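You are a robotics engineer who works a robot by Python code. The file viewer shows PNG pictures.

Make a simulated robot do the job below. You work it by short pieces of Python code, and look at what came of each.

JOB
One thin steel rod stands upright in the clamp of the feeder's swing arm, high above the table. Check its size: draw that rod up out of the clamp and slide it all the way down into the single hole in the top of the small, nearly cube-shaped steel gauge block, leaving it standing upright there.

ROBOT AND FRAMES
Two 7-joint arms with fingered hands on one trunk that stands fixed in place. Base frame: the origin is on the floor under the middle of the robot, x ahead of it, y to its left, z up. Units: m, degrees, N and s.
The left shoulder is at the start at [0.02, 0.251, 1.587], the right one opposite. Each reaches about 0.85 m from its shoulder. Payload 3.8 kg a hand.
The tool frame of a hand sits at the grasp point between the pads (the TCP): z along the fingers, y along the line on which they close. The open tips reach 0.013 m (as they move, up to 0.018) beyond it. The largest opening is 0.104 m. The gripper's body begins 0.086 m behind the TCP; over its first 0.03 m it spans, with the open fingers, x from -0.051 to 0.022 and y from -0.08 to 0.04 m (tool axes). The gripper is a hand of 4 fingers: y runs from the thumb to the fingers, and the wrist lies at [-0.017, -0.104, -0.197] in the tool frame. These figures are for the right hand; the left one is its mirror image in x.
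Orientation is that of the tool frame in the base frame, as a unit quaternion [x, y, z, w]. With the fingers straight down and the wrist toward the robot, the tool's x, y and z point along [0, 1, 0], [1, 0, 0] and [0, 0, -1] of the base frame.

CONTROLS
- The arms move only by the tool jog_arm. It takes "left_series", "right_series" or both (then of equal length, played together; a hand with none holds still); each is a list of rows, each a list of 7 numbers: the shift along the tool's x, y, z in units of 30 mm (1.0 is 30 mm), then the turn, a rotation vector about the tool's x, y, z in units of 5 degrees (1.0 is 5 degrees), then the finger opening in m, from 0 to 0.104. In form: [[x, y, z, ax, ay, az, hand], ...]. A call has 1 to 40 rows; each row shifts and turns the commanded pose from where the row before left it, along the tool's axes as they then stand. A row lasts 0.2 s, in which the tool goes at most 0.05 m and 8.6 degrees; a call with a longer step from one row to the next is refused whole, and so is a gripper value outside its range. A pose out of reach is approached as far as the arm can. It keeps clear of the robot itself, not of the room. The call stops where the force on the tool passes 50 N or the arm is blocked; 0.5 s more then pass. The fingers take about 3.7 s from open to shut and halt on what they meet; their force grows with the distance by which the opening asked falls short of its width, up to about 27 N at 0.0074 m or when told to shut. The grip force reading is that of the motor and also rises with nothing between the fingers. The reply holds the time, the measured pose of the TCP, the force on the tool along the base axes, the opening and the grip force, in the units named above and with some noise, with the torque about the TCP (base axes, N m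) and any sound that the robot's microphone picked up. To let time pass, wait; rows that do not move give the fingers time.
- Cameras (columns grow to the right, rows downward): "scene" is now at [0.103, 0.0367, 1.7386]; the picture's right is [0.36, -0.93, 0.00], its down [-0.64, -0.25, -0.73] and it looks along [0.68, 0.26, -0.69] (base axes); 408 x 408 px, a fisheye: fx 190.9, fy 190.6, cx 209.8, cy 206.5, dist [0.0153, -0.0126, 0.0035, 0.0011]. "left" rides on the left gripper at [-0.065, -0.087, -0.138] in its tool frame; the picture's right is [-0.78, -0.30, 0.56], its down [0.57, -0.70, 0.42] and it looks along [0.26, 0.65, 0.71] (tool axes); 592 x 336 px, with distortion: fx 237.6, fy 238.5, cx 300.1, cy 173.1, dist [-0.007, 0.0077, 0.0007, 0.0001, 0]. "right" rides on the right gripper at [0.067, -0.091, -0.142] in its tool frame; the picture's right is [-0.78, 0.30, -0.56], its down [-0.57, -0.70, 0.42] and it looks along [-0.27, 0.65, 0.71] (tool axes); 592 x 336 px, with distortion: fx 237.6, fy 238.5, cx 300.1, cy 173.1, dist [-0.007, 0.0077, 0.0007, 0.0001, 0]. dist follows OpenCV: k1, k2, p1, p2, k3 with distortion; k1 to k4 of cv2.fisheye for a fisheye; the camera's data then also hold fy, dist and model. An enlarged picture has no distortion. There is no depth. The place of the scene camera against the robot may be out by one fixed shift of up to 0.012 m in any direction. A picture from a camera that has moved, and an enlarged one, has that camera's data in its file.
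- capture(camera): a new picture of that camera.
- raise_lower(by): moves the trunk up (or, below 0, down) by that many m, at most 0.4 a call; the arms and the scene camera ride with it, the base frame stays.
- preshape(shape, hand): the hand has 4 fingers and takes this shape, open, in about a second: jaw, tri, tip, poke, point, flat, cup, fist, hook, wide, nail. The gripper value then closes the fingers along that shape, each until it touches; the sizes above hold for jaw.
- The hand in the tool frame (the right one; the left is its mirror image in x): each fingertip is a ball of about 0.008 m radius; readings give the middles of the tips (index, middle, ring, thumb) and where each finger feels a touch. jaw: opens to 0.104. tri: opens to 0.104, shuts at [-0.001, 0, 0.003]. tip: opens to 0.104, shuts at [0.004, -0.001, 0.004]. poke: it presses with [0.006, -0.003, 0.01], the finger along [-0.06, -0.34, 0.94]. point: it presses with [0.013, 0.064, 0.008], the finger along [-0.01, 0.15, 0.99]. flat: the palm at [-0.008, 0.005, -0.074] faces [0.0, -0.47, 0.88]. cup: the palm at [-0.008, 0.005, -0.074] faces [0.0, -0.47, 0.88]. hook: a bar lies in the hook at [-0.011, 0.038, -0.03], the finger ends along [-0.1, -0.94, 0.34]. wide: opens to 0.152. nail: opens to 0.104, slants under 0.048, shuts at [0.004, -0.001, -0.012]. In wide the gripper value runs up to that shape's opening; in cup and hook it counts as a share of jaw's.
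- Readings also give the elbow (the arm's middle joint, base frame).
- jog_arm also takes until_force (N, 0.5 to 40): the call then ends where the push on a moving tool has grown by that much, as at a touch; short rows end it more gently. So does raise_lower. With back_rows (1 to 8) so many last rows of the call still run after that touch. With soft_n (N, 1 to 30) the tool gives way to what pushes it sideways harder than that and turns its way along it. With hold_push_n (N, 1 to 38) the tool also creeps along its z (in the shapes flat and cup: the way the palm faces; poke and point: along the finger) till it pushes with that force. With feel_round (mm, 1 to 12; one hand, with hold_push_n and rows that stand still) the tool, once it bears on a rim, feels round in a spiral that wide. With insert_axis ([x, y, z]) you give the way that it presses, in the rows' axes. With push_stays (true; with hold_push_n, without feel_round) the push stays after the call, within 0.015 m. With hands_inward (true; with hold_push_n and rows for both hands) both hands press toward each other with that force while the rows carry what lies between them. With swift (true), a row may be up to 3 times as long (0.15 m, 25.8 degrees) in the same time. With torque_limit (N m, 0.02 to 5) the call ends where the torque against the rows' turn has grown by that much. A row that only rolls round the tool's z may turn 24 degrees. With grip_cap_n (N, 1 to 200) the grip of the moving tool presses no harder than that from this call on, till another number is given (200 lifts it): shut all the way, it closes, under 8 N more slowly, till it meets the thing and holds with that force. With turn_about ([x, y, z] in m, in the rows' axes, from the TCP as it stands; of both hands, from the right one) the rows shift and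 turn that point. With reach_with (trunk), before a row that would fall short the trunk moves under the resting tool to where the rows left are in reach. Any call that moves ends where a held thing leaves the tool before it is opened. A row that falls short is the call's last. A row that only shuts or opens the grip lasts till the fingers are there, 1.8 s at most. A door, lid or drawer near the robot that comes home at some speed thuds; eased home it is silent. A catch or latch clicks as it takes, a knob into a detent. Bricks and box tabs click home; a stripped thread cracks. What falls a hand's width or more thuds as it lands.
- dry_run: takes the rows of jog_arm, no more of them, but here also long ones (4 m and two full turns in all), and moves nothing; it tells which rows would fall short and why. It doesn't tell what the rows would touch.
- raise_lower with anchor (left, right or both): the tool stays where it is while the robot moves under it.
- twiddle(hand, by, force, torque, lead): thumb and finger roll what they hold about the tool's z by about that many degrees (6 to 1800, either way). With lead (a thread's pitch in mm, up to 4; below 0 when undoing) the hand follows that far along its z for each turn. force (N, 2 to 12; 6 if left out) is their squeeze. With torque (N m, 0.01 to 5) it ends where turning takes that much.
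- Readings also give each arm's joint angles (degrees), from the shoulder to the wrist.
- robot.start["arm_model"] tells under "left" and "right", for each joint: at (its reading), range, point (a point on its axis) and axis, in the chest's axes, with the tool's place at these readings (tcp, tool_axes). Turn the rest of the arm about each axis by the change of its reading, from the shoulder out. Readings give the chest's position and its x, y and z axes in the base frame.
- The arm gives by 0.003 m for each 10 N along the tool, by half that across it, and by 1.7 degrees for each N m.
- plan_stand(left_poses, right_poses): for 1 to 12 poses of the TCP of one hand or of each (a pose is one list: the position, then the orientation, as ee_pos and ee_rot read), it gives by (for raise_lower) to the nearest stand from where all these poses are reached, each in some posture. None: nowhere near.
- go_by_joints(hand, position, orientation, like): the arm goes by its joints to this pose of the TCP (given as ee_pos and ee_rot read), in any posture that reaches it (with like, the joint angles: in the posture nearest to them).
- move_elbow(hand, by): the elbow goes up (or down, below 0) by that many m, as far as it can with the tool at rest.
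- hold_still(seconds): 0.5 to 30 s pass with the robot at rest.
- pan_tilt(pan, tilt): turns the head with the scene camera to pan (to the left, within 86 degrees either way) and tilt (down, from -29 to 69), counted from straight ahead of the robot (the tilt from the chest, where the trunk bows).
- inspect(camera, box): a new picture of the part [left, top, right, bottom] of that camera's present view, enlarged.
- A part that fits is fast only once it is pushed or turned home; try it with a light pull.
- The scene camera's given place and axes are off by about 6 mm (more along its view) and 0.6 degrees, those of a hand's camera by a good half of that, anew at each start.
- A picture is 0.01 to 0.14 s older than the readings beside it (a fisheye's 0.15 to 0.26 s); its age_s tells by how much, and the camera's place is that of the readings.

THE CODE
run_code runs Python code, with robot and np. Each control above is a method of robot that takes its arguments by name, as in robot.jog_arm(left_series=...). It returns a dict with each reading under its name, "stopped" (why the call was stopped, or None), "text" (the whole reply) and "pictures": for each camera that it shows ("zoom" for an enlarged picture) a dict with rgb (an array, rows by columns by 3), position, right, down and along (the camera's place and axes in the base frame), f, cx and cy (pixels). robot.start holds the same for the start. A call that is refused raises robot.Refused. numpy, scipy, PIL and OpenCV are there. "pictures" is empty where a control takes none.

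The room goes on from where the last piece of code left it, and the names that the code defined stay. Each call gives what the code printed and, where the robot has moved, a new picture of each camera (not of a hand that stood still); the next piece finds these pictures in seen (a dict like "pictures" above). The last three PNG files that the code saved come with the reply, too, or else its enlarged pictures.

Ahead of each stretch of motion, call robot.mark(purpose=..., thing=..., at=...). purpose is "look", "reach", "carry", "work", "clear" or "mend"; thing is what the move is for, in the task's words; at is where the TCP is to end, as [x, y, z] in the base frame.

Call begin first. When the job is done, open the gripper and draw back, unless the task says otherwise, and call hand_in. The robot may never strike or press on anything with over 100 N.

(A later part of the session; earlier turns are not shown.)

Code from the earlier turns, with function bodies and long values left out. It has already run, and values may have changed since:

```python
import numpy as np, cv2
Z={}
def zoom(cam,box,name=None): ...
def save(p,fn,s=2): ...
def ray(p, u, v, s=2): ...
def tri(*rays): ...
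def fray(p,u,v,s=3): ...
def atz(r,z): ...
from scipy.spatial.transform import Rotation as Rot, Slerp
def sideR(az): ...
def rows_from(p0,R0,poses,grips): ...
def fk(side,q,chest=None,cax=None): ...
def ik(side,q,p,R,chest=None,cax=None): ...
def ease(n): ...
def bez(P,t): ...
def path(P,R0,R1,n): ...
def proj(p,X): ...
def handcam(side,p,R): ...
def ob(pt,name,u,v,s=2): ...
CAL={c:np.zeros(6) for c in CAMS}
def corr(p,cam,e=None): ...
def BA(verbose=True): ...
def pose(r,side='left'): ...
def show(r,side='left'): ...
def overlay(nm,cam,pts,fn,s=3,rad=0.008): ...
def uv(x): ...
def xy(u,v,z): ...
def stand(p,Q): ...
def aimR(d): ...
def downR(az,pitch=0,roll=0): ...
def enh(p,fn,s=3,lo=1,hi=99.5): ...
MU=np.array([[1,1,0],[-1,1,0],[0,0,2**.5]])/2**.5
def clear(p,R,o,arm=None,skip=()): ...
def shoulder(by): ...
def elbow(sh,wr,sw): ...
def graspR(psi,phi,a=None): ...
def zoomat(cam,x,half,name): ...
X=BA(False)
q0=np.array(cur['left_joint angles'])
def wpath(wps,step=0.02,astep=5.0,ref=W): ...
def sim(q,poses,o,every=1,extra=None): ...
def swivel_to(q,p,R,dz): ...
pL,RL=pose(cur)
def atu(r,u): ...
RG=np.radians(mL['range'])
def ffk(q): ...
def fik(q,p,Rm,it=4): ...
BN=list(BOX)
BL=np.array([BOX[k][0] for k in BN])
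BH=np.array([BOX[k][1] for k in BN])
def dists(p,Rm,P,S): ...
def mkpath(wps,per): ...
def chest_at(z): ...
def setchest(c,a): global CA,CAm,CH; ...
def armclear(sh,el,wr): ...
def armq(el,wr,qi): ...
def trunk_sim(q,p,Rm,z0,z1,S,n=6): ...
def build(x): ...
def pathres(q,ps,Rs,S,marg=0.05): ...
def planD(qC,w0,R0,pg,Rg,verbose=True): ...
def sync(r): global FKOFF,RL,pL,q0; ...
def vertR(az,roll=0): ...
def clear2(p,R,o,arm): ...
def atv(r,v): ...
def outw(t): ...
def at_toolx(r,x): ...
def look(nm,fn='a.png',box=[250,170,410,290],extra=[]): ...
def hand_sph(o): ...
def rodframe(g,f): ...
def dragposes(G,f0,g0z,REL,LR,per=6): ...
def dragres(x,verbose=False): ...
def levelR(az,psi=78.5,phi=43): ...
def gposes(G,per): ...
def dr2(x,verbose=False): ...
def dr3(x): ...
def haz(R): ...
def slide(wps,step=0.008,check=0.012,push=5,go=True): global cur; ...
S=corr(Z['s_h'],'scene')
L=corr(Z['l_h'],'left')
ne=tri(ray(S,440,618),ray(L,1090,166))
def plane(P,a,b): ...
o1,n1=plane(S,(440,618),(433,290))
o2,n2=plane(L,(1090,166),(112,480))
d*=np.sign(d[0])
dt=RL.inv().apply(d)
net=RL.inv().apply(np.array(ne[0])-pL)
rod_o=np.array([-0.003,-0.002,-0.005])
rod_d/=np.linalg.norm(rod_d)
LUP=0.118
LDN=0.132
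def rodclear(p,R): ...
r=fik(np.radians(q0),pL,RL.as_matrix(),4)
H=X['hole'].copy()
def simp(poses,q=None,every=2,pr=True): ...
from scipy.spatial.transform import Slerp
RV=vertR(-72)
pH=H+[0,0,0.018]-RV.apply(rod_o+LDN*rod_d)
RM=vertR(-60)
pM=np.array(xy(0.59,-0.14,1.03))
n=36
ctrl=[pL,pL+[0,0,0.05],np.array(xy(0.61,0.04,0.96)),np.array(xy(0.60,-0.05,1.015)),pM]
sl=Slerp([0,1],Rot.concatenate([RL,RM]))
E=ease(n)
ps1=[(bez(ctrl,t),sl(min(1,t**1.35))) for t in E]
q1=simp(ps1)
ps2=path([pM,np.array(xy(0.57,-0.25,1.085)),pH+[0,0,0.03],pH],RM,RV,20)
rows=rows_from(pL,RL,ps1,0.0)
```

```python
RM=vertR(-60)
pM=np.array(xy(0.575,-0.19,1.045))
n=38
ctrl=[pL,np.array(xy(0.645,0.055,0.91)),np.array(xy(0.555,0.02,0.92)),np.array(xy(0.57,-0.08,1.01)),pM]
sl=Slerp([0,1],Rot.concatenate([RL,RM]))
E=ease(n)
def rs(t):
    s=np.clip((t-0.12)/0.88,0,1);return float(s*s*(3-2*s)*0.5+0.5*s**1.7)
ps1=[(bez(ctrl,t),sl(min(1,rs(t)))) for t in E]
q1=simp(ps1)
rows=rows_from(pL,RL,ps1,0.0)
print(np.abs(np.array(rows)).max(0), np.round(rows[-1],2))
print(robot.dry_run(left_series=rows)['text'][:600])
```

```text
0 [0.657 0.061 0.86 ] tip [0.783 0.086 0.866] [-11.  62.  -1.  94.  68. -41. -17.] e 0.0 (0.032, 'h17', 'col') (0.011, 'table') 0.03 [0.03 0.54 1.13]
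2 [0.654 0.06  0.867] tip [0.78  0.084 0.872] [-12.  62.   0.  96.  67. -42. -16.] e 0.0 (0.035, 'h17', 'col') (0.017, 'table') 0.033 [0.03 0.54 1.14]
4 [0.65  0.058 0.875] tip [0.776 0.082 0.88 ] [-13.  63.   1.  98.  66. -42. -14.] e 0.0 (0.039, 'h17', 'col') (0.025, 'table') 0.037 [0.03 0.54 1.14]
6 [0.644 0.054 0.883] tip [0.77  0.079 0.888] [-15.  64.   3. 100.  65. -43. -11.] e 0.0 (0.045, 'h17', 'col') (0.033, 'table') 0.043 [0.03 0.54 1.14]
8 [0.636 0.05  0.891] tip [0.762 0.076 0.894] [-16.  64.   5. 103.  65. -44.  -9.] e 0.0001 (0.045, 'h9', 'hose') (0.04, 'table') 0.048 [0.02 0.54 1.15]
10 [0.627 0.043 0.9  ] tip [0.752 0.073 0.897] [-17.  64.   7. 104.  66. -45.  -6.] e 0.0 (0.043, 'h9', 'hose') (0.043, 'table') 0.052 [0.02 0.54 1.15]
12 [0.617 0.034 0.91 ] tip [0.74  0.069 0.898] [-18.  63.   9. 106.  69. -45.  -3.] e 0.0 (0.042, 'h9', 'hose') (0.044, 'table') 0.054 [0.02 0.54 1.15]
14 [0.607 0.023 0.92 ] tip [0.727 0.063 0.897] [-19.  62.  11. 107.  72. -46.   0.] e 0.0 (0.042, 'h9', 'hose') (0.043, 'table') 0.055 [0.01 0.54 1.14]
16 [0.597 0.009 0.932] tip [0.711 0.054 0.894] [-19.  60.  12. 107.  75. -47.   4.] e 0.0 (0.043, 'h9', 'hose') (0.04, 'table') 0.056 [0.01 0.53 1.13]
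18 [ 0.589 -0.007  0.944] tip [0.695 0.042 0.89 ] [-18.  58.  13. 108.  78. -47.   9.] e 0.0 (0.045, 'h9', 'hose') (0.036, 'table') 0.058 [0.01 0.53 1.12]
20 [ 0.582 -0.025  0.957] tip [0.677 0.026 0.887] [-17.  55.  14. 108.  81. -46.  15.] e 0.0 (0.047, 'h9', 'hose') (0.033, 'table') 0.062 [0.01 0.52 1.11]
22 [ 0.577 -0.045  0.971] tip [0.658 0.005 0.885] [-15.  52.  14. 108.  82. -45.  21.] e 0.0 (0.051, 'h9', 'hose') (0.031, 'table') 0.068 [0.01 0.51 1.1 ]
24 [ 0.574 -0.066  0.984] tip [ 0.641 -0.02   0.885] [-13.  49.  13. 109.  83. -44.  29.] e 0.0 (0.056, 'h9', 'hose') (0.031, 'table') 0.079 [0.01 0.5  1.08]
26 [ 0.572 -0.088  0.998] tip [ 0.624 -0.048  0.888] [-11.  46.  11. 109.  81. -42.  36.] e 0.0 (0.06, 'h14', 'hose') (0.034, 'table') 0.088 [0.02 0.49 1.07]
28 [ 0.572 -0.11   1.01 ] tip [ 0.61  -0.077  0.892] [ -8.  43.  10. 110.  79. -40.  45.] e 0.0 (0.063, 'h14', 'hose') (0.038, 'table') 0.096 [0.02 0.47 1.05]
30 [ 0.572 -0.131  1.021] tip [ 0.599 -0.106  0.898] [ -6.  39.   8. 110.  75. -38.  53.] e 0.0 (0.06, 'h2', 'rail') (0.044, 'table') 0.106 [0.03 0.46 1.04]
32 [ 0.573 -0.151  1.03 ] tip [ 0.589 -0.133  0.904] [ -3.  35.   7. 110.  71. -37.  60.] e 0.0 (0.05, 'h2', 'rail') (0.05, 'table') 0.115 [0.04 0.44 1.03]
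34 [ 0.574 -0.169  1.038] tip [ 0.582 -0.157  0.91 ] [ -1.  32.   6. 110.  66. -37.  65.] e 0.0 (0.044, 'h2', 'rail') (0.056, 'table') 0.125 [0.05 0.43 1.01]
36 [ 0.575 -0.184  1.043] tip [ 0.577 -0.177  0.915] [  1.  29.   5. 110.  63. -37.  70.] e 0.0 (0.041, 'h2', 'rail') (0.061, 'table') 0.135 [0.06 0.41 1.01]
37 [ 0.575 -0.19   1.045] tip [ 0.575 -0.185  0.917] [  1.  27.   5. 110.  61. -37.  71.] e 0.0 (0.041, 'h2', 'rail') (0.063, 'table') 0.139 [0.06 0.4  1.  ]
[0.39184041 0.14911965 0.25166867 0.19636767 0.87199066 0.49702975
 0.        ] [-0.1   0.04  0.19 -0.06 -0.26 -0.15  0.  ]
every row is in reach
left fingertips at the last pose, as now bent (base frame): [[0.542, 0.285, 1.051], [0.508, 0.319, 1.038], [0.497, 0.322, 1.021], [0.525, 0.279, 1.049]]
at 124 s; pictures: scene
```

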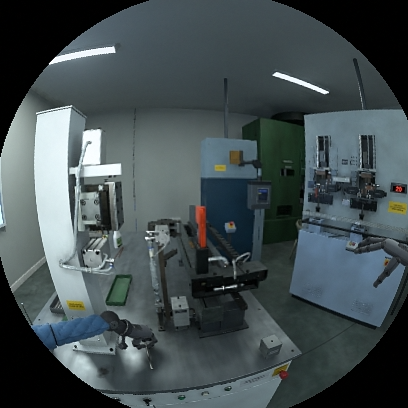

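```python
robot.mark(purpose='carry',thing='steel rod',at=[float(x) for x in pM])
cur=robot.jog_arm(left_series=rows);show(cur);sync(cur)
zoom('left',[170,110,520,300],'l_h2');enh(Z['l_h2'],'b.png',2)
```

```text
time_s: 132.1
left_ee_pos: [0.5384, 0.2726, 1.0453]
left_ee_rot: [0.265, 0.678, -0.43, 0.534]
left_contact_force: [0.5, -1.1, -1.0]
left_moment: [-0.02, -0.01, 0.01]
left_gripper_width: 0.0017
left_grasp_force: 8.5
left_shape: nail
left_fingertips: [[-0.0083, 0.0049, -0.012], [0.0102, -0.0014, -0.0577], [0.0303, -0.0035, -0.0641], [0.0009, -0.0115, -0.0129]]
left_touch: [[-0.0028, 0.0001, -0.0058], -, -, [-0.0014, -0.0063, -0.0094]]
left_joint angles: [1.0, 26.9, 5.3, 110.1, 61.0, -36.9, 70.5]
left_elbow: [0.0607, 0.3976, 1.0034]
left joints allow a turn about the tool's z of: [10.0, -140.0]
trunk travel left (down, up): [-0.44, 0.316]
chest position: [0.0204, -0.0006, 1.289]
chest axes: [[0.9989, 0.0, -0.0468], [0.0, 1.0, -0.0001], [0.0468, 0.0001, 0.9989]]
head pan, tilt: [30.1, 9.9]
stops so far: 2
l_h2 {'position': array([0.4198, 0.3566, 1.1402]), 'right': array([ 0.2576, -0.549 ,  0.7952]), 'down': array([-0.5283, -0.769 , -0.3598]), 'along': array([ 0.8091, -0.3274, -0.4881]), 'f': 401.5, 'cx': 220.2, 'cy': 113.6, 'age_s': 0.025} (335, 592, 3)
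at 132 s; pictures: scene, left, b.png
```

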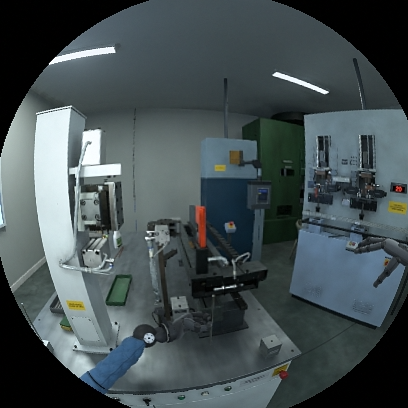

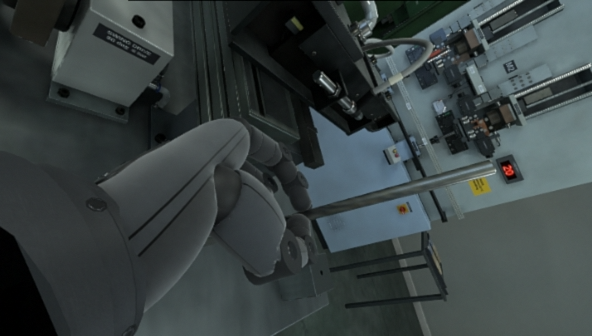

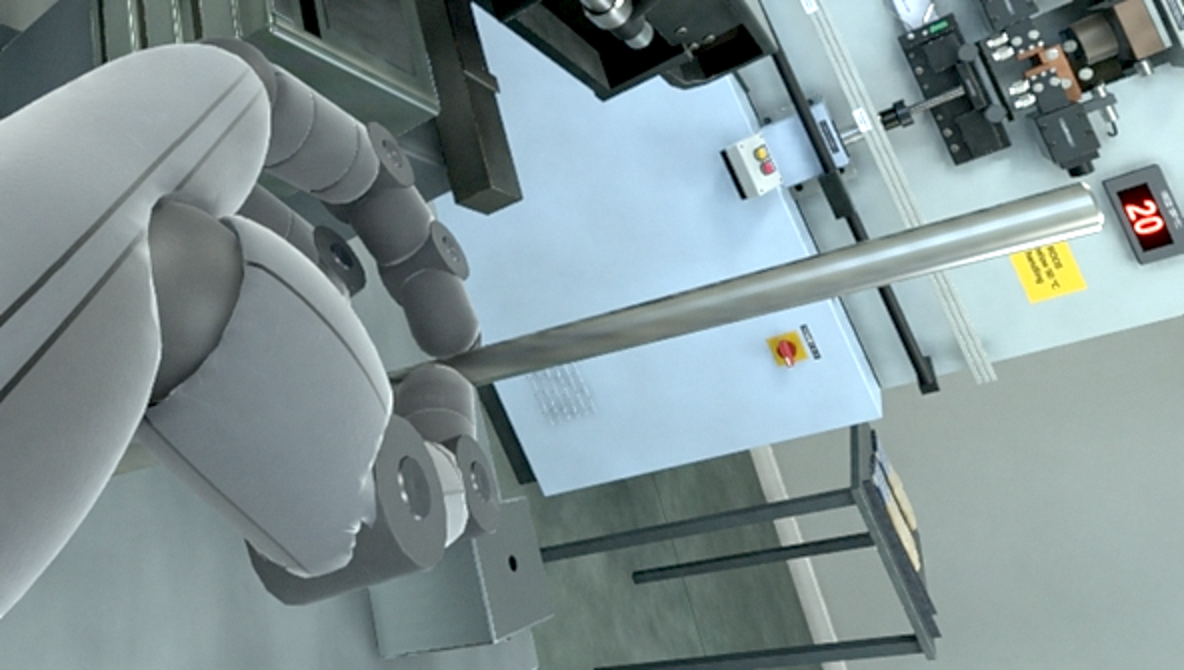

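```python
zoomat('scene',pL,38,'s_m');enh(Z['s_m'],'a.png',2)
r=robot.capture(camera='right')['pictures']['right'];print([np.round(proj(corr(r,'right'),pL+[0,0,dz])) for dz in (-.13,0,.12)])
zoom('right',[0,60,200,220],'r_m');enh(Z['r_m'],'b.png',2)
```

```text
[array([ -1., 208.]), array([ 38., 147.]), array([77., 89.])]
r_m {'position': array([ 0.5187, -0.2605,  1.3159]), 'right': array([ 0.5739, -0.5488,  0.6077]), 'down': array([ 0.3703, -0.4881, -0.7904]), 'along': array([ 0.7304,  0.6788, -0.0769]), 'f': 497.6, 'cx': 639.6, 'cy': 236.6, 'age_s': 0.029} (335, 592, 3)
at 132 s; pictures: a.png, b.png
```

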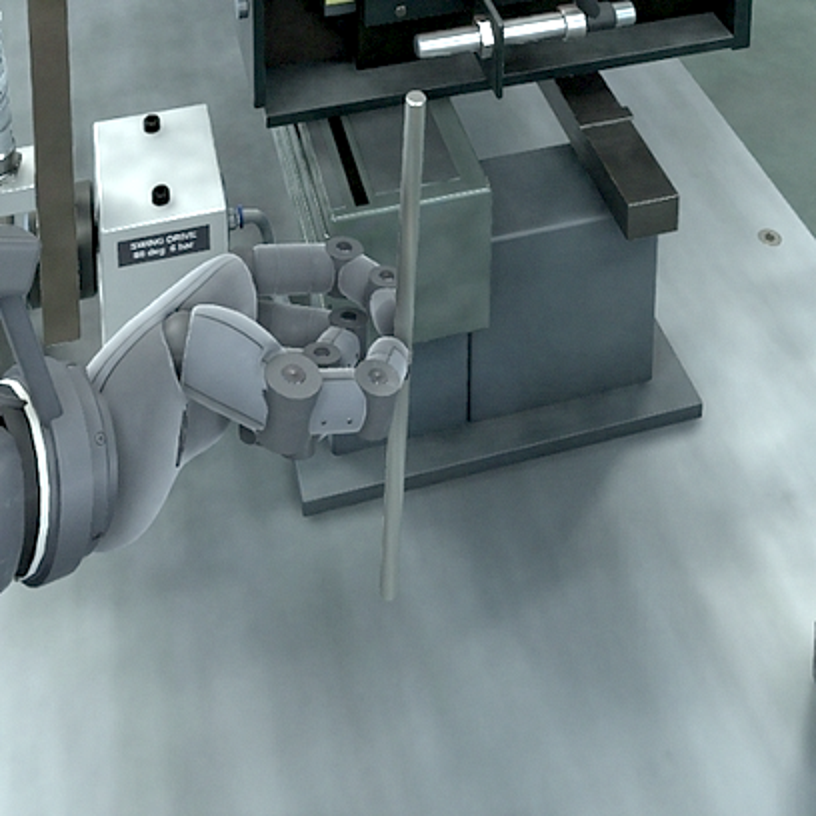

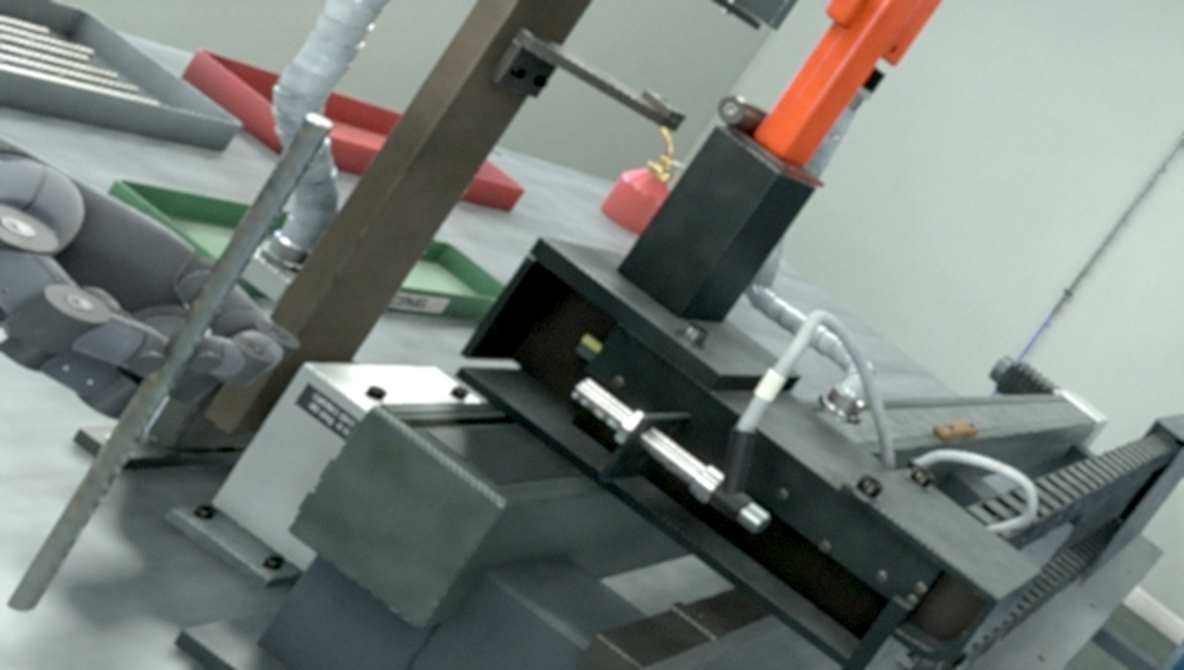

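```python
S=corr(Z['s_m'],'scene');Rr=corr(Z['r_m'],'right');L=corr(Z['l_h2'],'left')
top=tri(ray(S,415.5,98),ray(Rr,319,121),ray(L,1095,206));bot=tri(ray(S,388.5,596),ray(Rr,21,603))
print(top,bot,tri(ray(S,415.5,98),ray(Rr,319,121)))
d=np.array(bot[0])-np.array(top[0]);print(np.linalg.norm(d));d/=np.linalg.norm(d);print(d,np.degrees(np.arccos(-d[2])))
print('tool d',RL.inv().apply(d),'top',RL.inv().apply(top[0]-pL),'bot',RL.inv().apply(bot[0]-pL))
print('hole in left',np.array(proj(L,H))*2)
print(np.array(proj(L,bot[0]))*2)
print(CAL)
```

```text
(array([0.533 , 0.2686, 1.1628]), [0.003, 0.0006, 0.0036]) (array([0.5365, 0.2803, 0.9164]), [0.001, 0.001]) (array([0.5321, 0.2664, 1.162 ]), [0.001, 0.001])
0.2467024523591122
[ 0.01418713  0.04742555 -0.99877402] 2.837420909244229
tool d [0.94202906 0.33454215 0.02574496] top [-0.10990302 -0.0416377  -0.00624805] bot [1.22497859e-01 4.08946688e-02 1.03297715e-04]
hole in left [509.30784118 563.52946111]
[ 97.6384262  482.11133336]
{'scene': array([ 0.00805533,  0.00332223, -0.0110217 ,  0.00961358, -0.0036717 ,
       -0.00597999]), 'left': array([-0.00380414,  0.00088192, -0.01431904,  0.00355156,  0.00327975,
       -0.00574529]), 'right': array([-0.00187376,  0.00774347,  0.00126086,  0.00810438, -0.00827322,
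        0.00031579])}
at 132 s; pictures: none, as the robot has not moved
```

```python
t2=tri(ray(S,415.5,98),ray(Rr,319,121))[0]
d=np.array(bot[0])-(np.array(t2)*0.7+0.3*np.array(top[0]));d/=np.linalg.norm(d)
rod_d=RL.inv().apply(d);TIP=RL.inv().apply(bot[0]-pL);LDN=0.132;rod_o=TIP-LDN*rod_d;print(rod_d,rod_o)
RV=vertR(-70)
pH=np.array([H[0],H[1],0.931])-RV.apply(TIP)
ps2=path([pL,np.array(xy(0.565,-0.25,1.085)),pH+[0,0,0.03],pH],RL,RV,18)
simp(ps2,every=3)
rows=rows_from(pL,RL,ps2,0.0);print(np.abs(np.array(rows)).max(0))
dr=robot.dry_run(left_series=rows)['text'];print(dr[:200])
if dr.startswith('every row'):
    robot.mark(purpose='carry',thing='steel rod',at=[float(x) for x in pH])
    cur=robot.jog_arm(left_series=rows);show(cur);sync(cur)
    zoom('left',[170,110,520,300],'l_h3');enh(Z['l_h3'],'c.png',2)
    zoomat('scene',H+[0,0,0.115],34,'s_3');enh(Z['s_3'],'a.png',2)
    r=robot.capture(camera='right')['pictures']['right'];print([np.round(proj(corr(r,'right'),H+[0,0,dz])) for dz in (0,.13,.26)])
    zoom('right',[20,125,230,335],'r_3');enh(Z['r_3'],'b.png',2)
```

```text
[0.94030309 0.33965776 0.02151073] [-0.00162215 -0.00394016 -0.00273612]
0 [ 0.573 -0.194  1.049] tip [ 0.576 -0.188  0.92 ] [  2.  27.   5. 110.  60. -38.  72.] e 0.0 (0.044, 'h2', 'rail') (0.066, 'table') 0.14 [0.07 0.4  1.  ]
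3 [ 0.566 -0.228  1.063] tip [ 0.569 -0.221  0.934] [  8.  24.   2. 109.  55. -41.  75.] e 0.0 (0.056, 'h2', 'rail') (0.08, 'table') 0.139 [0.09 0.38 1.  ]
6 [ 0.554 -0.281  1.075] tip [ 0.557 -0.275  0.946] [ 15.  19.  -3. 106.  49. -43.  78.] e 0.0 (0.069, 'h14', 'rail') (0.092, 'table') 0.136 [0.13 0.36 1.  ]
9 [ 0.54  -0.34   1.079] tip [ 0.541 -0.335  0.95 ] [ 22.  14.  -8.  99.  45. -43.  78.] e 0.0 (0.081, 'h14', 'rail') (0.047, 'block') 0.137 [0.17 0.32 1.  ]
12 [ 0.528 -0.384  1.075] tip [ 0.528 -0.38   0.946] [ 27.  10. -12.  91.  44. -41.  77.] e 0.0 (0.088, 'h14', 'rail') (0.022, 'block') 0.141 [0.2  0.3  1.01]
15 [ 0.523 -0.404  1.066] tip [ 0.522 -0.4    0.937] [ 29.   9. -14.  86.  47. -39.  74.] e 0.0 (0.088, 'h14', 'rail') (0.013, 'block') 0.136 [0.21 0.29 1.01]
17 [ 0.522 -0.407  1.06 ] tip [ 0.521 -0.403  0.931] [ 29.   9. -14.  85.  50. -38.  72.] e 0.0001 (0.083, 'h7', 'block') (0.007, 'block') 0.132 [0.21 0.29 1.02]
[0.18804091 0.07175703 0.67657559 0.1412141  0.01565832 0.02704881
 0.        ]
every row is in reach
left fingertips at the last pose, as now bent (base frame): [[0.662, 0.094, 1.065], [0.634, 0.133, 1.051], [0.624, 0.137, 1.034], [0.644, 0.089, 1.063]]
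time_s: 136.0
left_ee_pos: [0.6604, 0.081, 1.0592]
left_ee_rot: [0.304, 0.649, -0.493, 0.493]
left_contact_force: [-0.5, -0.3, -0.5]
left_moment: [0.03, -0.02, -0.02]
left_gripper_width: 0.0013
left_grasp_force: 7.7
left_shape: nail
left_fingertips: [[-0.0074, 0.0062, -0.0122], [0.0102, -0.0014, -0.0577], [0.0303, -0.0035, -0.0641], [-0.0014, -0.0121, -0.0128]]
left_touch: [[-0.0032, 0.0001, -0.0066], -, -, [-0.0021, -0.0061, -0.0105]]
left_joint angles: [30.7, 12.7, -19.3, 84.8, 49.4, -34.4, 77.3]
left_elbow: [0.2129, 0.3145, 1.0231]
left joints allow a turn about the tool's z of: [20.0, -110.0]
trunk travel left (down, up): [-0.44, 0.316]
chest position: [0.0215, -0.001, 1.2892]
chest axes: [[0.9989, 0.0, -0.0475], [0.0, 1.0, 0.0004], [0.0475, -0.0004, 0.9989]]
head pan, tilt: [30.1, 9.9]
stops so far: 2
l_h3 {'position': array([0.5578, 0.1874, 1.153 ]), 'right': array([ 0.1848, -0.5496,  0.8148]), 'down': array([-0.6618, -0.6824, -0.3102]), 'along': array([ 0.7265, -0.482 , -0.4898]), 'f': 401.5, 'cx': 220.2, 'cy': 113.6, 'age_s': 0.042} (335, 592, 3)
[array([ 71., 300.]), array([117., 234.]), array([167., 164.])]
r_3 {'position': array([ 0.5191, -0.261 ,  1.317 ]), 'right': array([ 0.5739, -0.5496,  0.6072]), 'down': array([ 0.369 , -0.4883, -0.7908]), 'along': array([ 0.7311,  0.6779, -0.0775]), 'f': 379.5, 'cx': 487.7, 'cy': 76.8, 'age_s': 0.045} (335, 592, 3)
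at 136 s; pictures: scene, left, c.png, a.png, b.png
```

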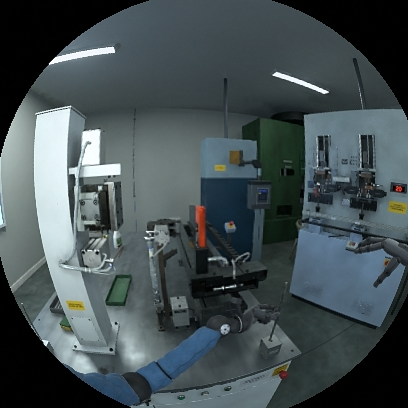

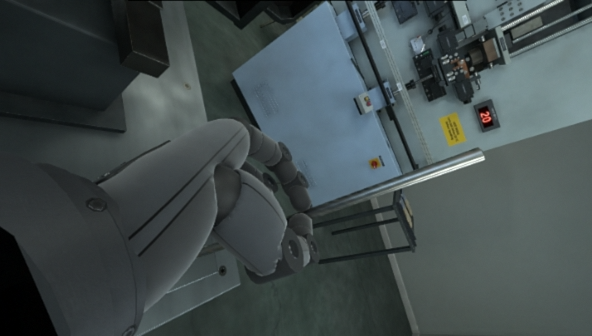

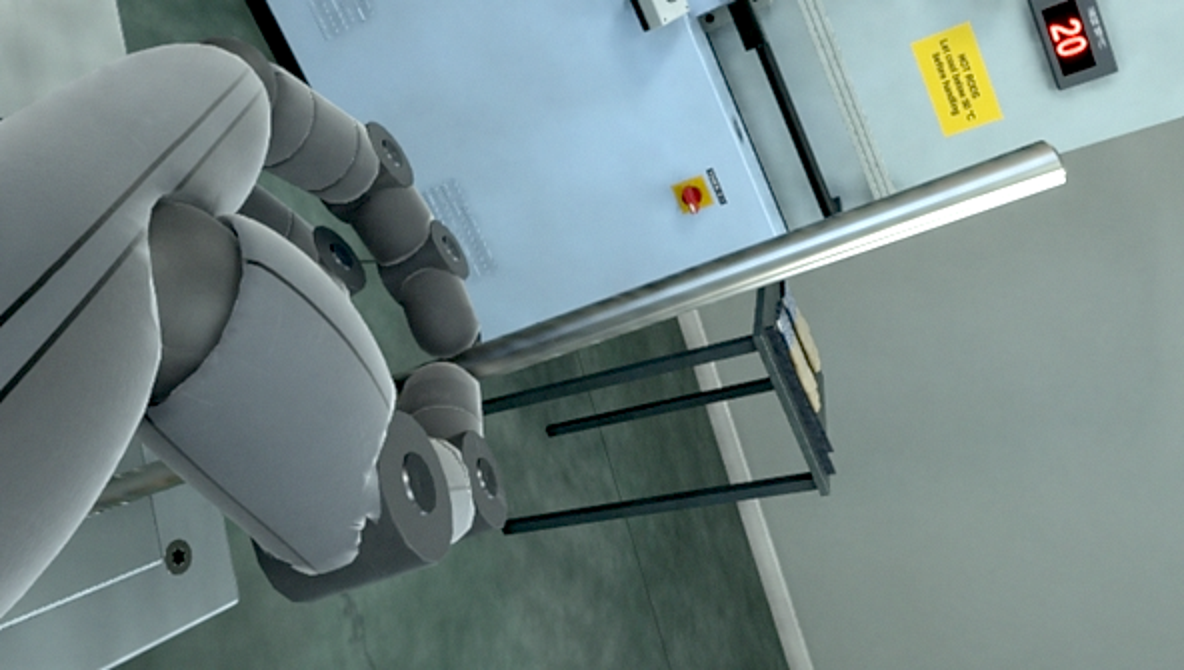

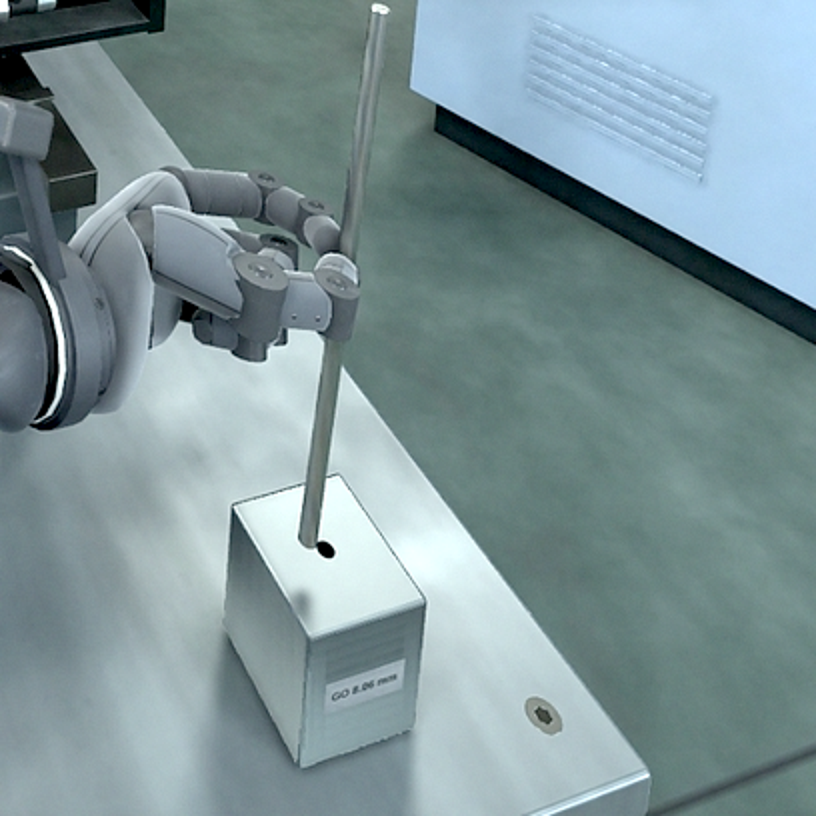

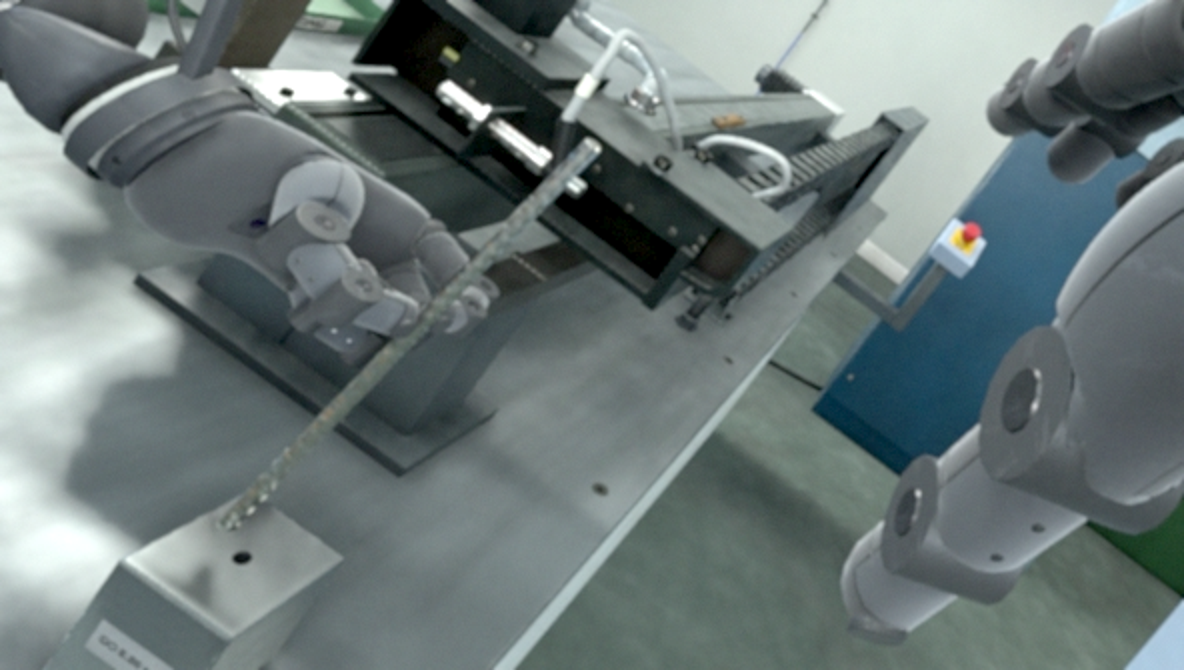

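```python
S=corr(Z['s_3'],'scene');Rr=corr(Z['r_3'],'right');L=corr(Z['l_h3'],'left')
top=tri(ray(S,380,9),ray(Rr,592,146));top3=tri(ray(S,380,9),ray(Rr,592,146),ray(L,1056,162));bot=tri(ray(S,307.5,540),ray(Rr,227,523));ho=tri(ray(S,326,549.5),ray(Rr,241.5,557.5))
print(top,top3,bot,ho)
d=np.array(bot[0])-np.array(top[0]);print(np.linalg.norm(d));d/=np.linalg.norm(d);print(d,np.degrees(np.arccos(-d[2])))
print('tool d',RL.inv().apply(d),'top',RL.inv().apply(top[0]-pL),'bot',RL.inv().apply(bot[0]-pL))
zoom('left',[170,110,520,300],'l_h4');enh(Z['l_h4'],'c.png',2)
```

```text
(array([0.6728, 0.0806, 1.176 ]), [0.0007, 0.0007]) (array([0.6722, 0.0805, 1.1774]), [0.0016, 0.001, 0.0019]) (array([0.6402, 0.0896, 0.9312]), [0.0008, 0.0008]) (array([0.652 , 0.0826, 0.9176]), [0.0006, 0.0006])
0.2471250695498131
[-0.13191701  0.03641881 -0.99059153] 7.865716604202579
tool d [ 0.97113382  0.23283184 -0.05185012] top [-0.11382483 -0.02895107  0.00138015] bot [ 0.12616669  0.02858752 -0.01143332]
l_h4 {'position': array([0.5578, 0.1874, 1.153 ]), 'right': array([ 0.1848, -0.5496,  0.8148]), 'down': array([-0.6618, -0.6824, -0.3102]), 'along': array([ 0.7265, -0.482 , -0.4898]), 'f': 401.5, 'cx': 220.2, 'cy': 113.6, 'age_s': 0.042} (335, 592, 3)
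at 136 s; pictures: c.png
```

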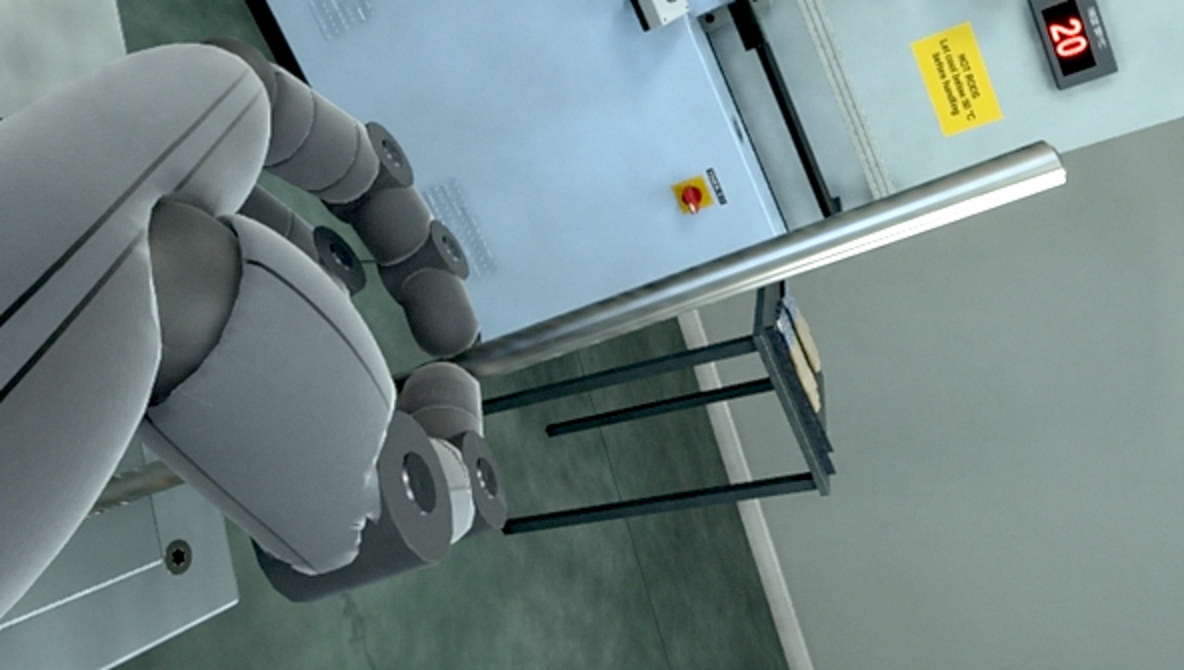

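```python
cur=robot.hold_still(seconds=1.0);show(cur);sync(cur)
zoom('left',[170,110,520,300],'l_h4');enh(Z['l_h4'],'c.png',2)
zoomat('scene',H+[0,0,0.125],36,'s_4');enh(Z['s_4'],'a.png',2)
zoom('right',[20,125,230,335],'r_4');enh(Z['r_4'],'b.png',2)
```

```text
time_s: 137.0
left_ee_pos: [0.6593, 0.0817, 1.0578]
left_ee_rot: [0.304, 0.648, -0.496, 0.492]
left_contact_force: [0.5, -0.1, -0.8]
left_mean force: [0.15, -0.07, -0.98]
left_moment: [-0.04, 0.01, 0.03]
left_gripper_width: 0.0013
left_grasp_force: 7.9
left_shape: nail
left_fingertips: [[-0.0074, 0.0062, -0.0122], [0.0102, -0.0014, -0.0577], [0.0303, -0.0035, -0.0641], [-0.0014, -0.0121, -0.0128]]
left_touch: [[-0.0032, 0.0012, -0.0063], -, -, [-0.0017, -0.0057, -0.0099]]
left_joint angles: [30.8, 13.0, -19.5, 84.5, 50.6, -34.1, 76.5]
left_elbow: [0.2124, 0.3131, 1.0239]
trunk travel left (down, up): [-0.44, 0.316]
chest position: [0.0214, -0.0011, 1.2892]
chest axes: [[0.9989, 0.0, -0.0475], [0.0, 1.0, 0.0005], [0.0475, -0.0005, 0.9989]]
head pan, tilt: [30.1, 9.9]
stops so far: 2
l_h4 {'position': array([0.5592, 0.19  , 1.1525]), 'right': array([ 0.1815, -0.5463,  0.8177]), 'down': array([-0.6641, -0.6814, -0.3076]), 'along': array([ 0.7253, -0.4871, -0.4864]), 'f': 401.5, 'cx': 220.2, 'cy': 113.6, 'age_s': 0.037} (335, 592, 3)
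r_4 {'position': array([ 0.519 , -0.2611,  1.3169]), 'right': array([ 0.574 , -0.5495,  0.6071]), 'down': array([ 0.3689, -0.4883, -0.7909]), 'along': array([ 0.731 ,  0.6779, -0.0776]), 'f': 379.5, 'cx': 487.7, 'cy': 76.8, 'age_s': 0.041} (335, 592, 3)
at 137 s; pictures: scene, c.png, a.png, b.png
```

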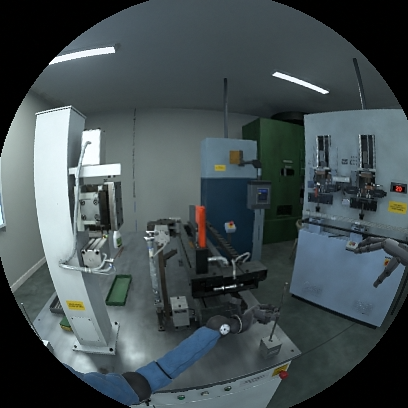

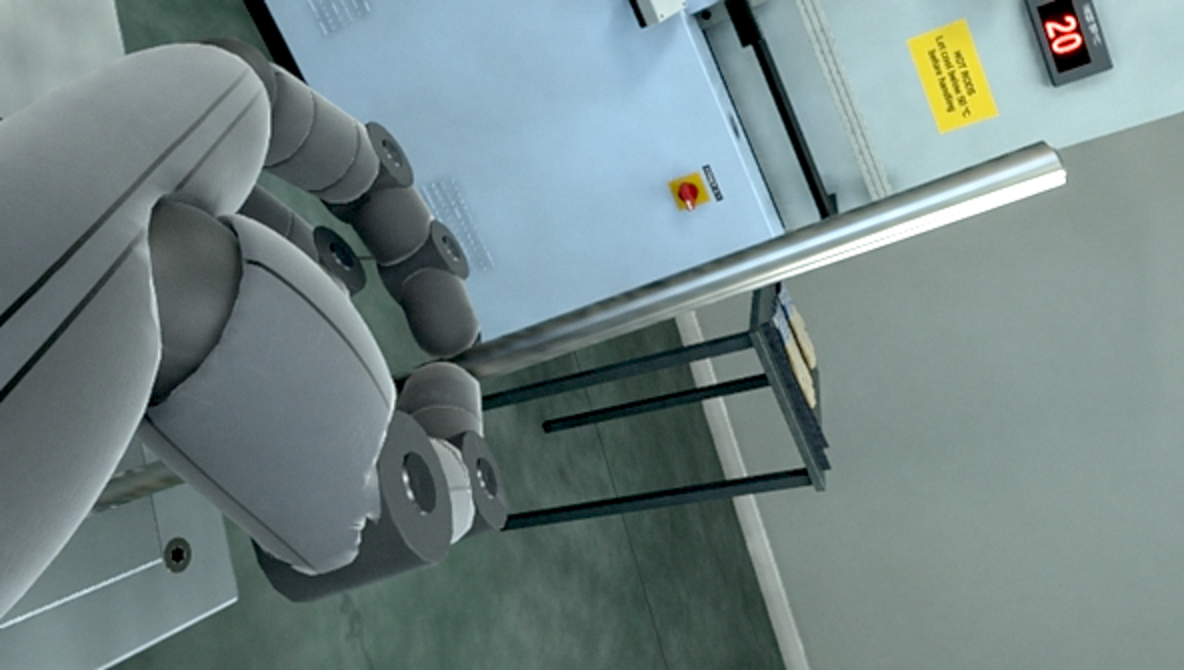

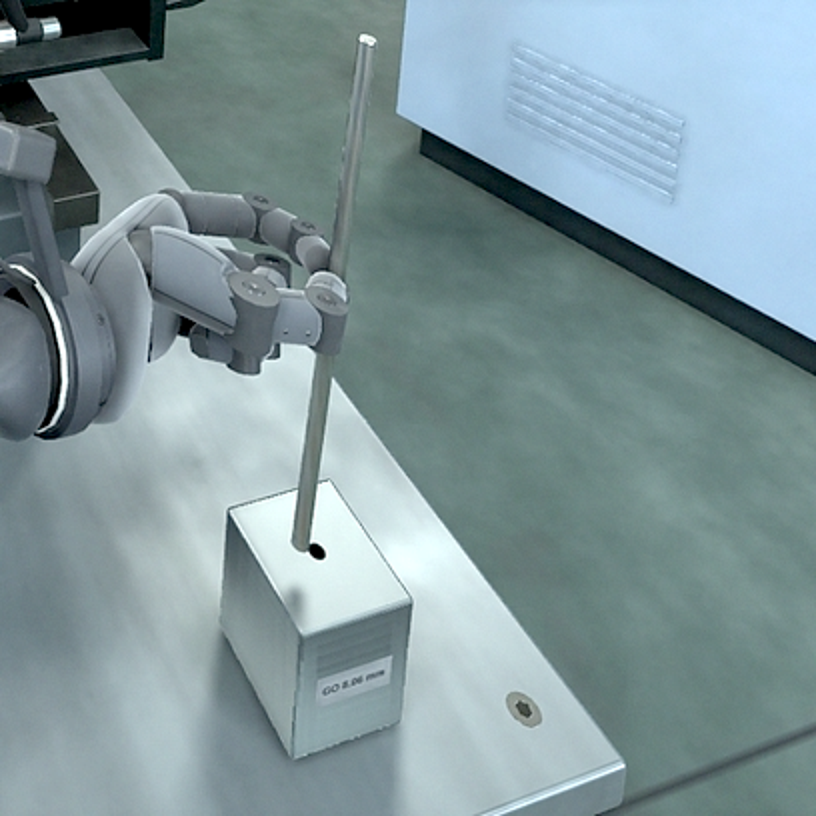

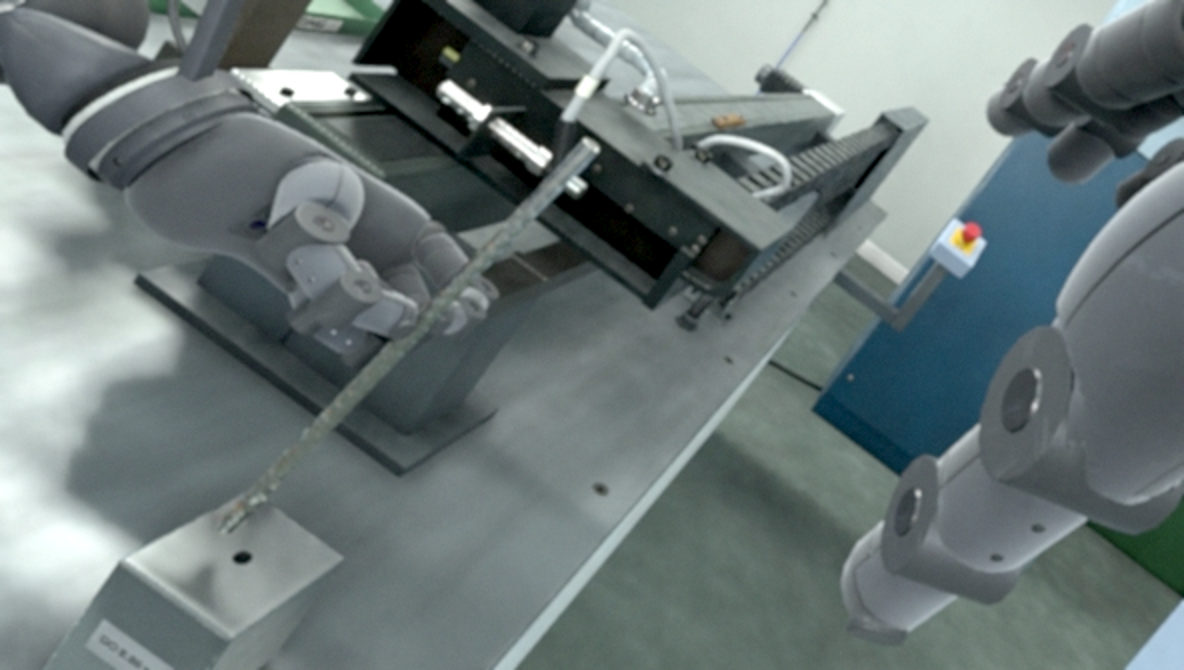

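```python
S=corr(Z['s_4'],'scene');Rr=corr(Z['r_4'],'right')
top=tri(ray(S,368,40),ray(Rr,591,145.5))[0];bot=tri(ray(S,300,545),ray(Rr,227,524))[0];HO=tri(ray(S,317.5,551.5),ray(Rr,241.5,557.5))[0]
print(top,bot,HO)
def align(top,bot,target,n,gain=1.0):
    d=bot-top;d=d/np.linalg.norm(d)
    ax=np.cross(d,[0,0,-1.]);Q=Rot.from_rotvec(gain*ax/np.linalg.norm(ax)*np.arcsin(np.linalg.norm(ax)))
    T=RL.inv().apply(bot-pL);R1=Q*RL
    sl=Slerp([0,1],Rot.concatenate([RL,R1]))
    ps=[]
    for t in ease(n):
        R=sl(min(1,t));ps.append((bot+(target-bot)*t-R.apply(T),R))
    print('tilt',np.degrees(Q.magnitude()).round(2),'tip shift',(target-bot).round(4))
    return ps
ps=align(top,bot,HO+[0,0,0.008],8)
rows=rows_from(pL,RL,ps,0.0)+[[0,0,0,0,0,0,0.0]]*2
robot.mark(purpose='carry',thing='steel rod',at=[float(x) for x in ps[-1][0]])
cur=robot.jog_arm(left_series=rows);show(cur);sync(cur)
def views(k):
    zoom('left',[170,110,520,300],'l_'+k);enh(Z['l_'+k],'c.png',2)
    zoomat('scene',H+[0,0,0.125],36,'s_'+k);enh(Z['s_'+k],'a.png',2)
    zoom('right',[30,150,200,320],'r_'+k);enh(Z['r_'+k],'b.png',2)
views('5')
```

```text
[0.672  0.0805 1.1757] [0.64   0.0891 0.9305] [0.6518 0.0821 0.9179]
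tilt 7.7 tip shift [ 0.0118 -0.007  -0.0046]
time_s: 139.1
left_ee_pos: [0.6537, 0.0777, 1.0557]
left_ee_rot: [0.328, 0.606, -0.485, 0.538]
left_contact_force: [-0.4, 0.5, -0.8]
left_mean force: [0.33, 0.03, -0.72]
left_moment: [0.01, -0.03, -0.01]
left_gripper_width: 0.0013
left_grasp_force: 8.4
left_shape: nail
left_fingertips: [[-0.0074, 0.0062, -0.0122], [0.0102, -0.0014, -0.0577], [0.0303, -0.0035, -0.0641], [-0.0014, -0.0121, -0.0128]]
left_touch: [[-0.0031, 0.0014, -0.0069], -, -, [-0.0014, -0.0056, -0.0101]]
left_joint angles: [29.3, 14.4, -22.7, 82.3, 62.1, -22.9, 64.2]
left_elbow: [0.2045, 0.3205, 1.0191]
left joints allow a turn about the tool's z of: [0.0, -110.0]
trunk travel left (down, up): [-0.44, 0.316]
chest position: [0.0214, -0.001, 1.2892]
chest axes: [[0.9989, 0.0, -0.0474], [0.0, 1.0, 0.0004], [0.0474, -0.0004, 0.9989]]
head pan, tilt: [30.1, 9.9]
stops so far: 2
l_5 {'position': array([0.5415, 0.1897, 1.1317]), 'right': array([ 0.0719, -0.521 ,  0.8505]), 'down': array([-0.6221, -0.69  , -0.3701]), 'along': array([ 0.7797, -0.5024, -0.3737]), 'f': 401.5, 'cx': 220.2, 'cy': 113.6, 'age_s': 0.028} (335, 592, 3)
r_5 {'position': array([ 0.5191, -0.261 ,  1.3169]), 'right': array([ 0.5739, -0.5495,  0.6072]), 'down': array([ 0.369 , -0.4883, -0.7908]), 'along': array([ 0.7311,  0.6779, -0.0776]), 'f': 468.9, 'cx': 602.6, 'cy': 45.6, 'age_s': 0.032} (335, 592, 3)
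at 139 s; pictures: scene, left, c.png, a.png, b.png
```

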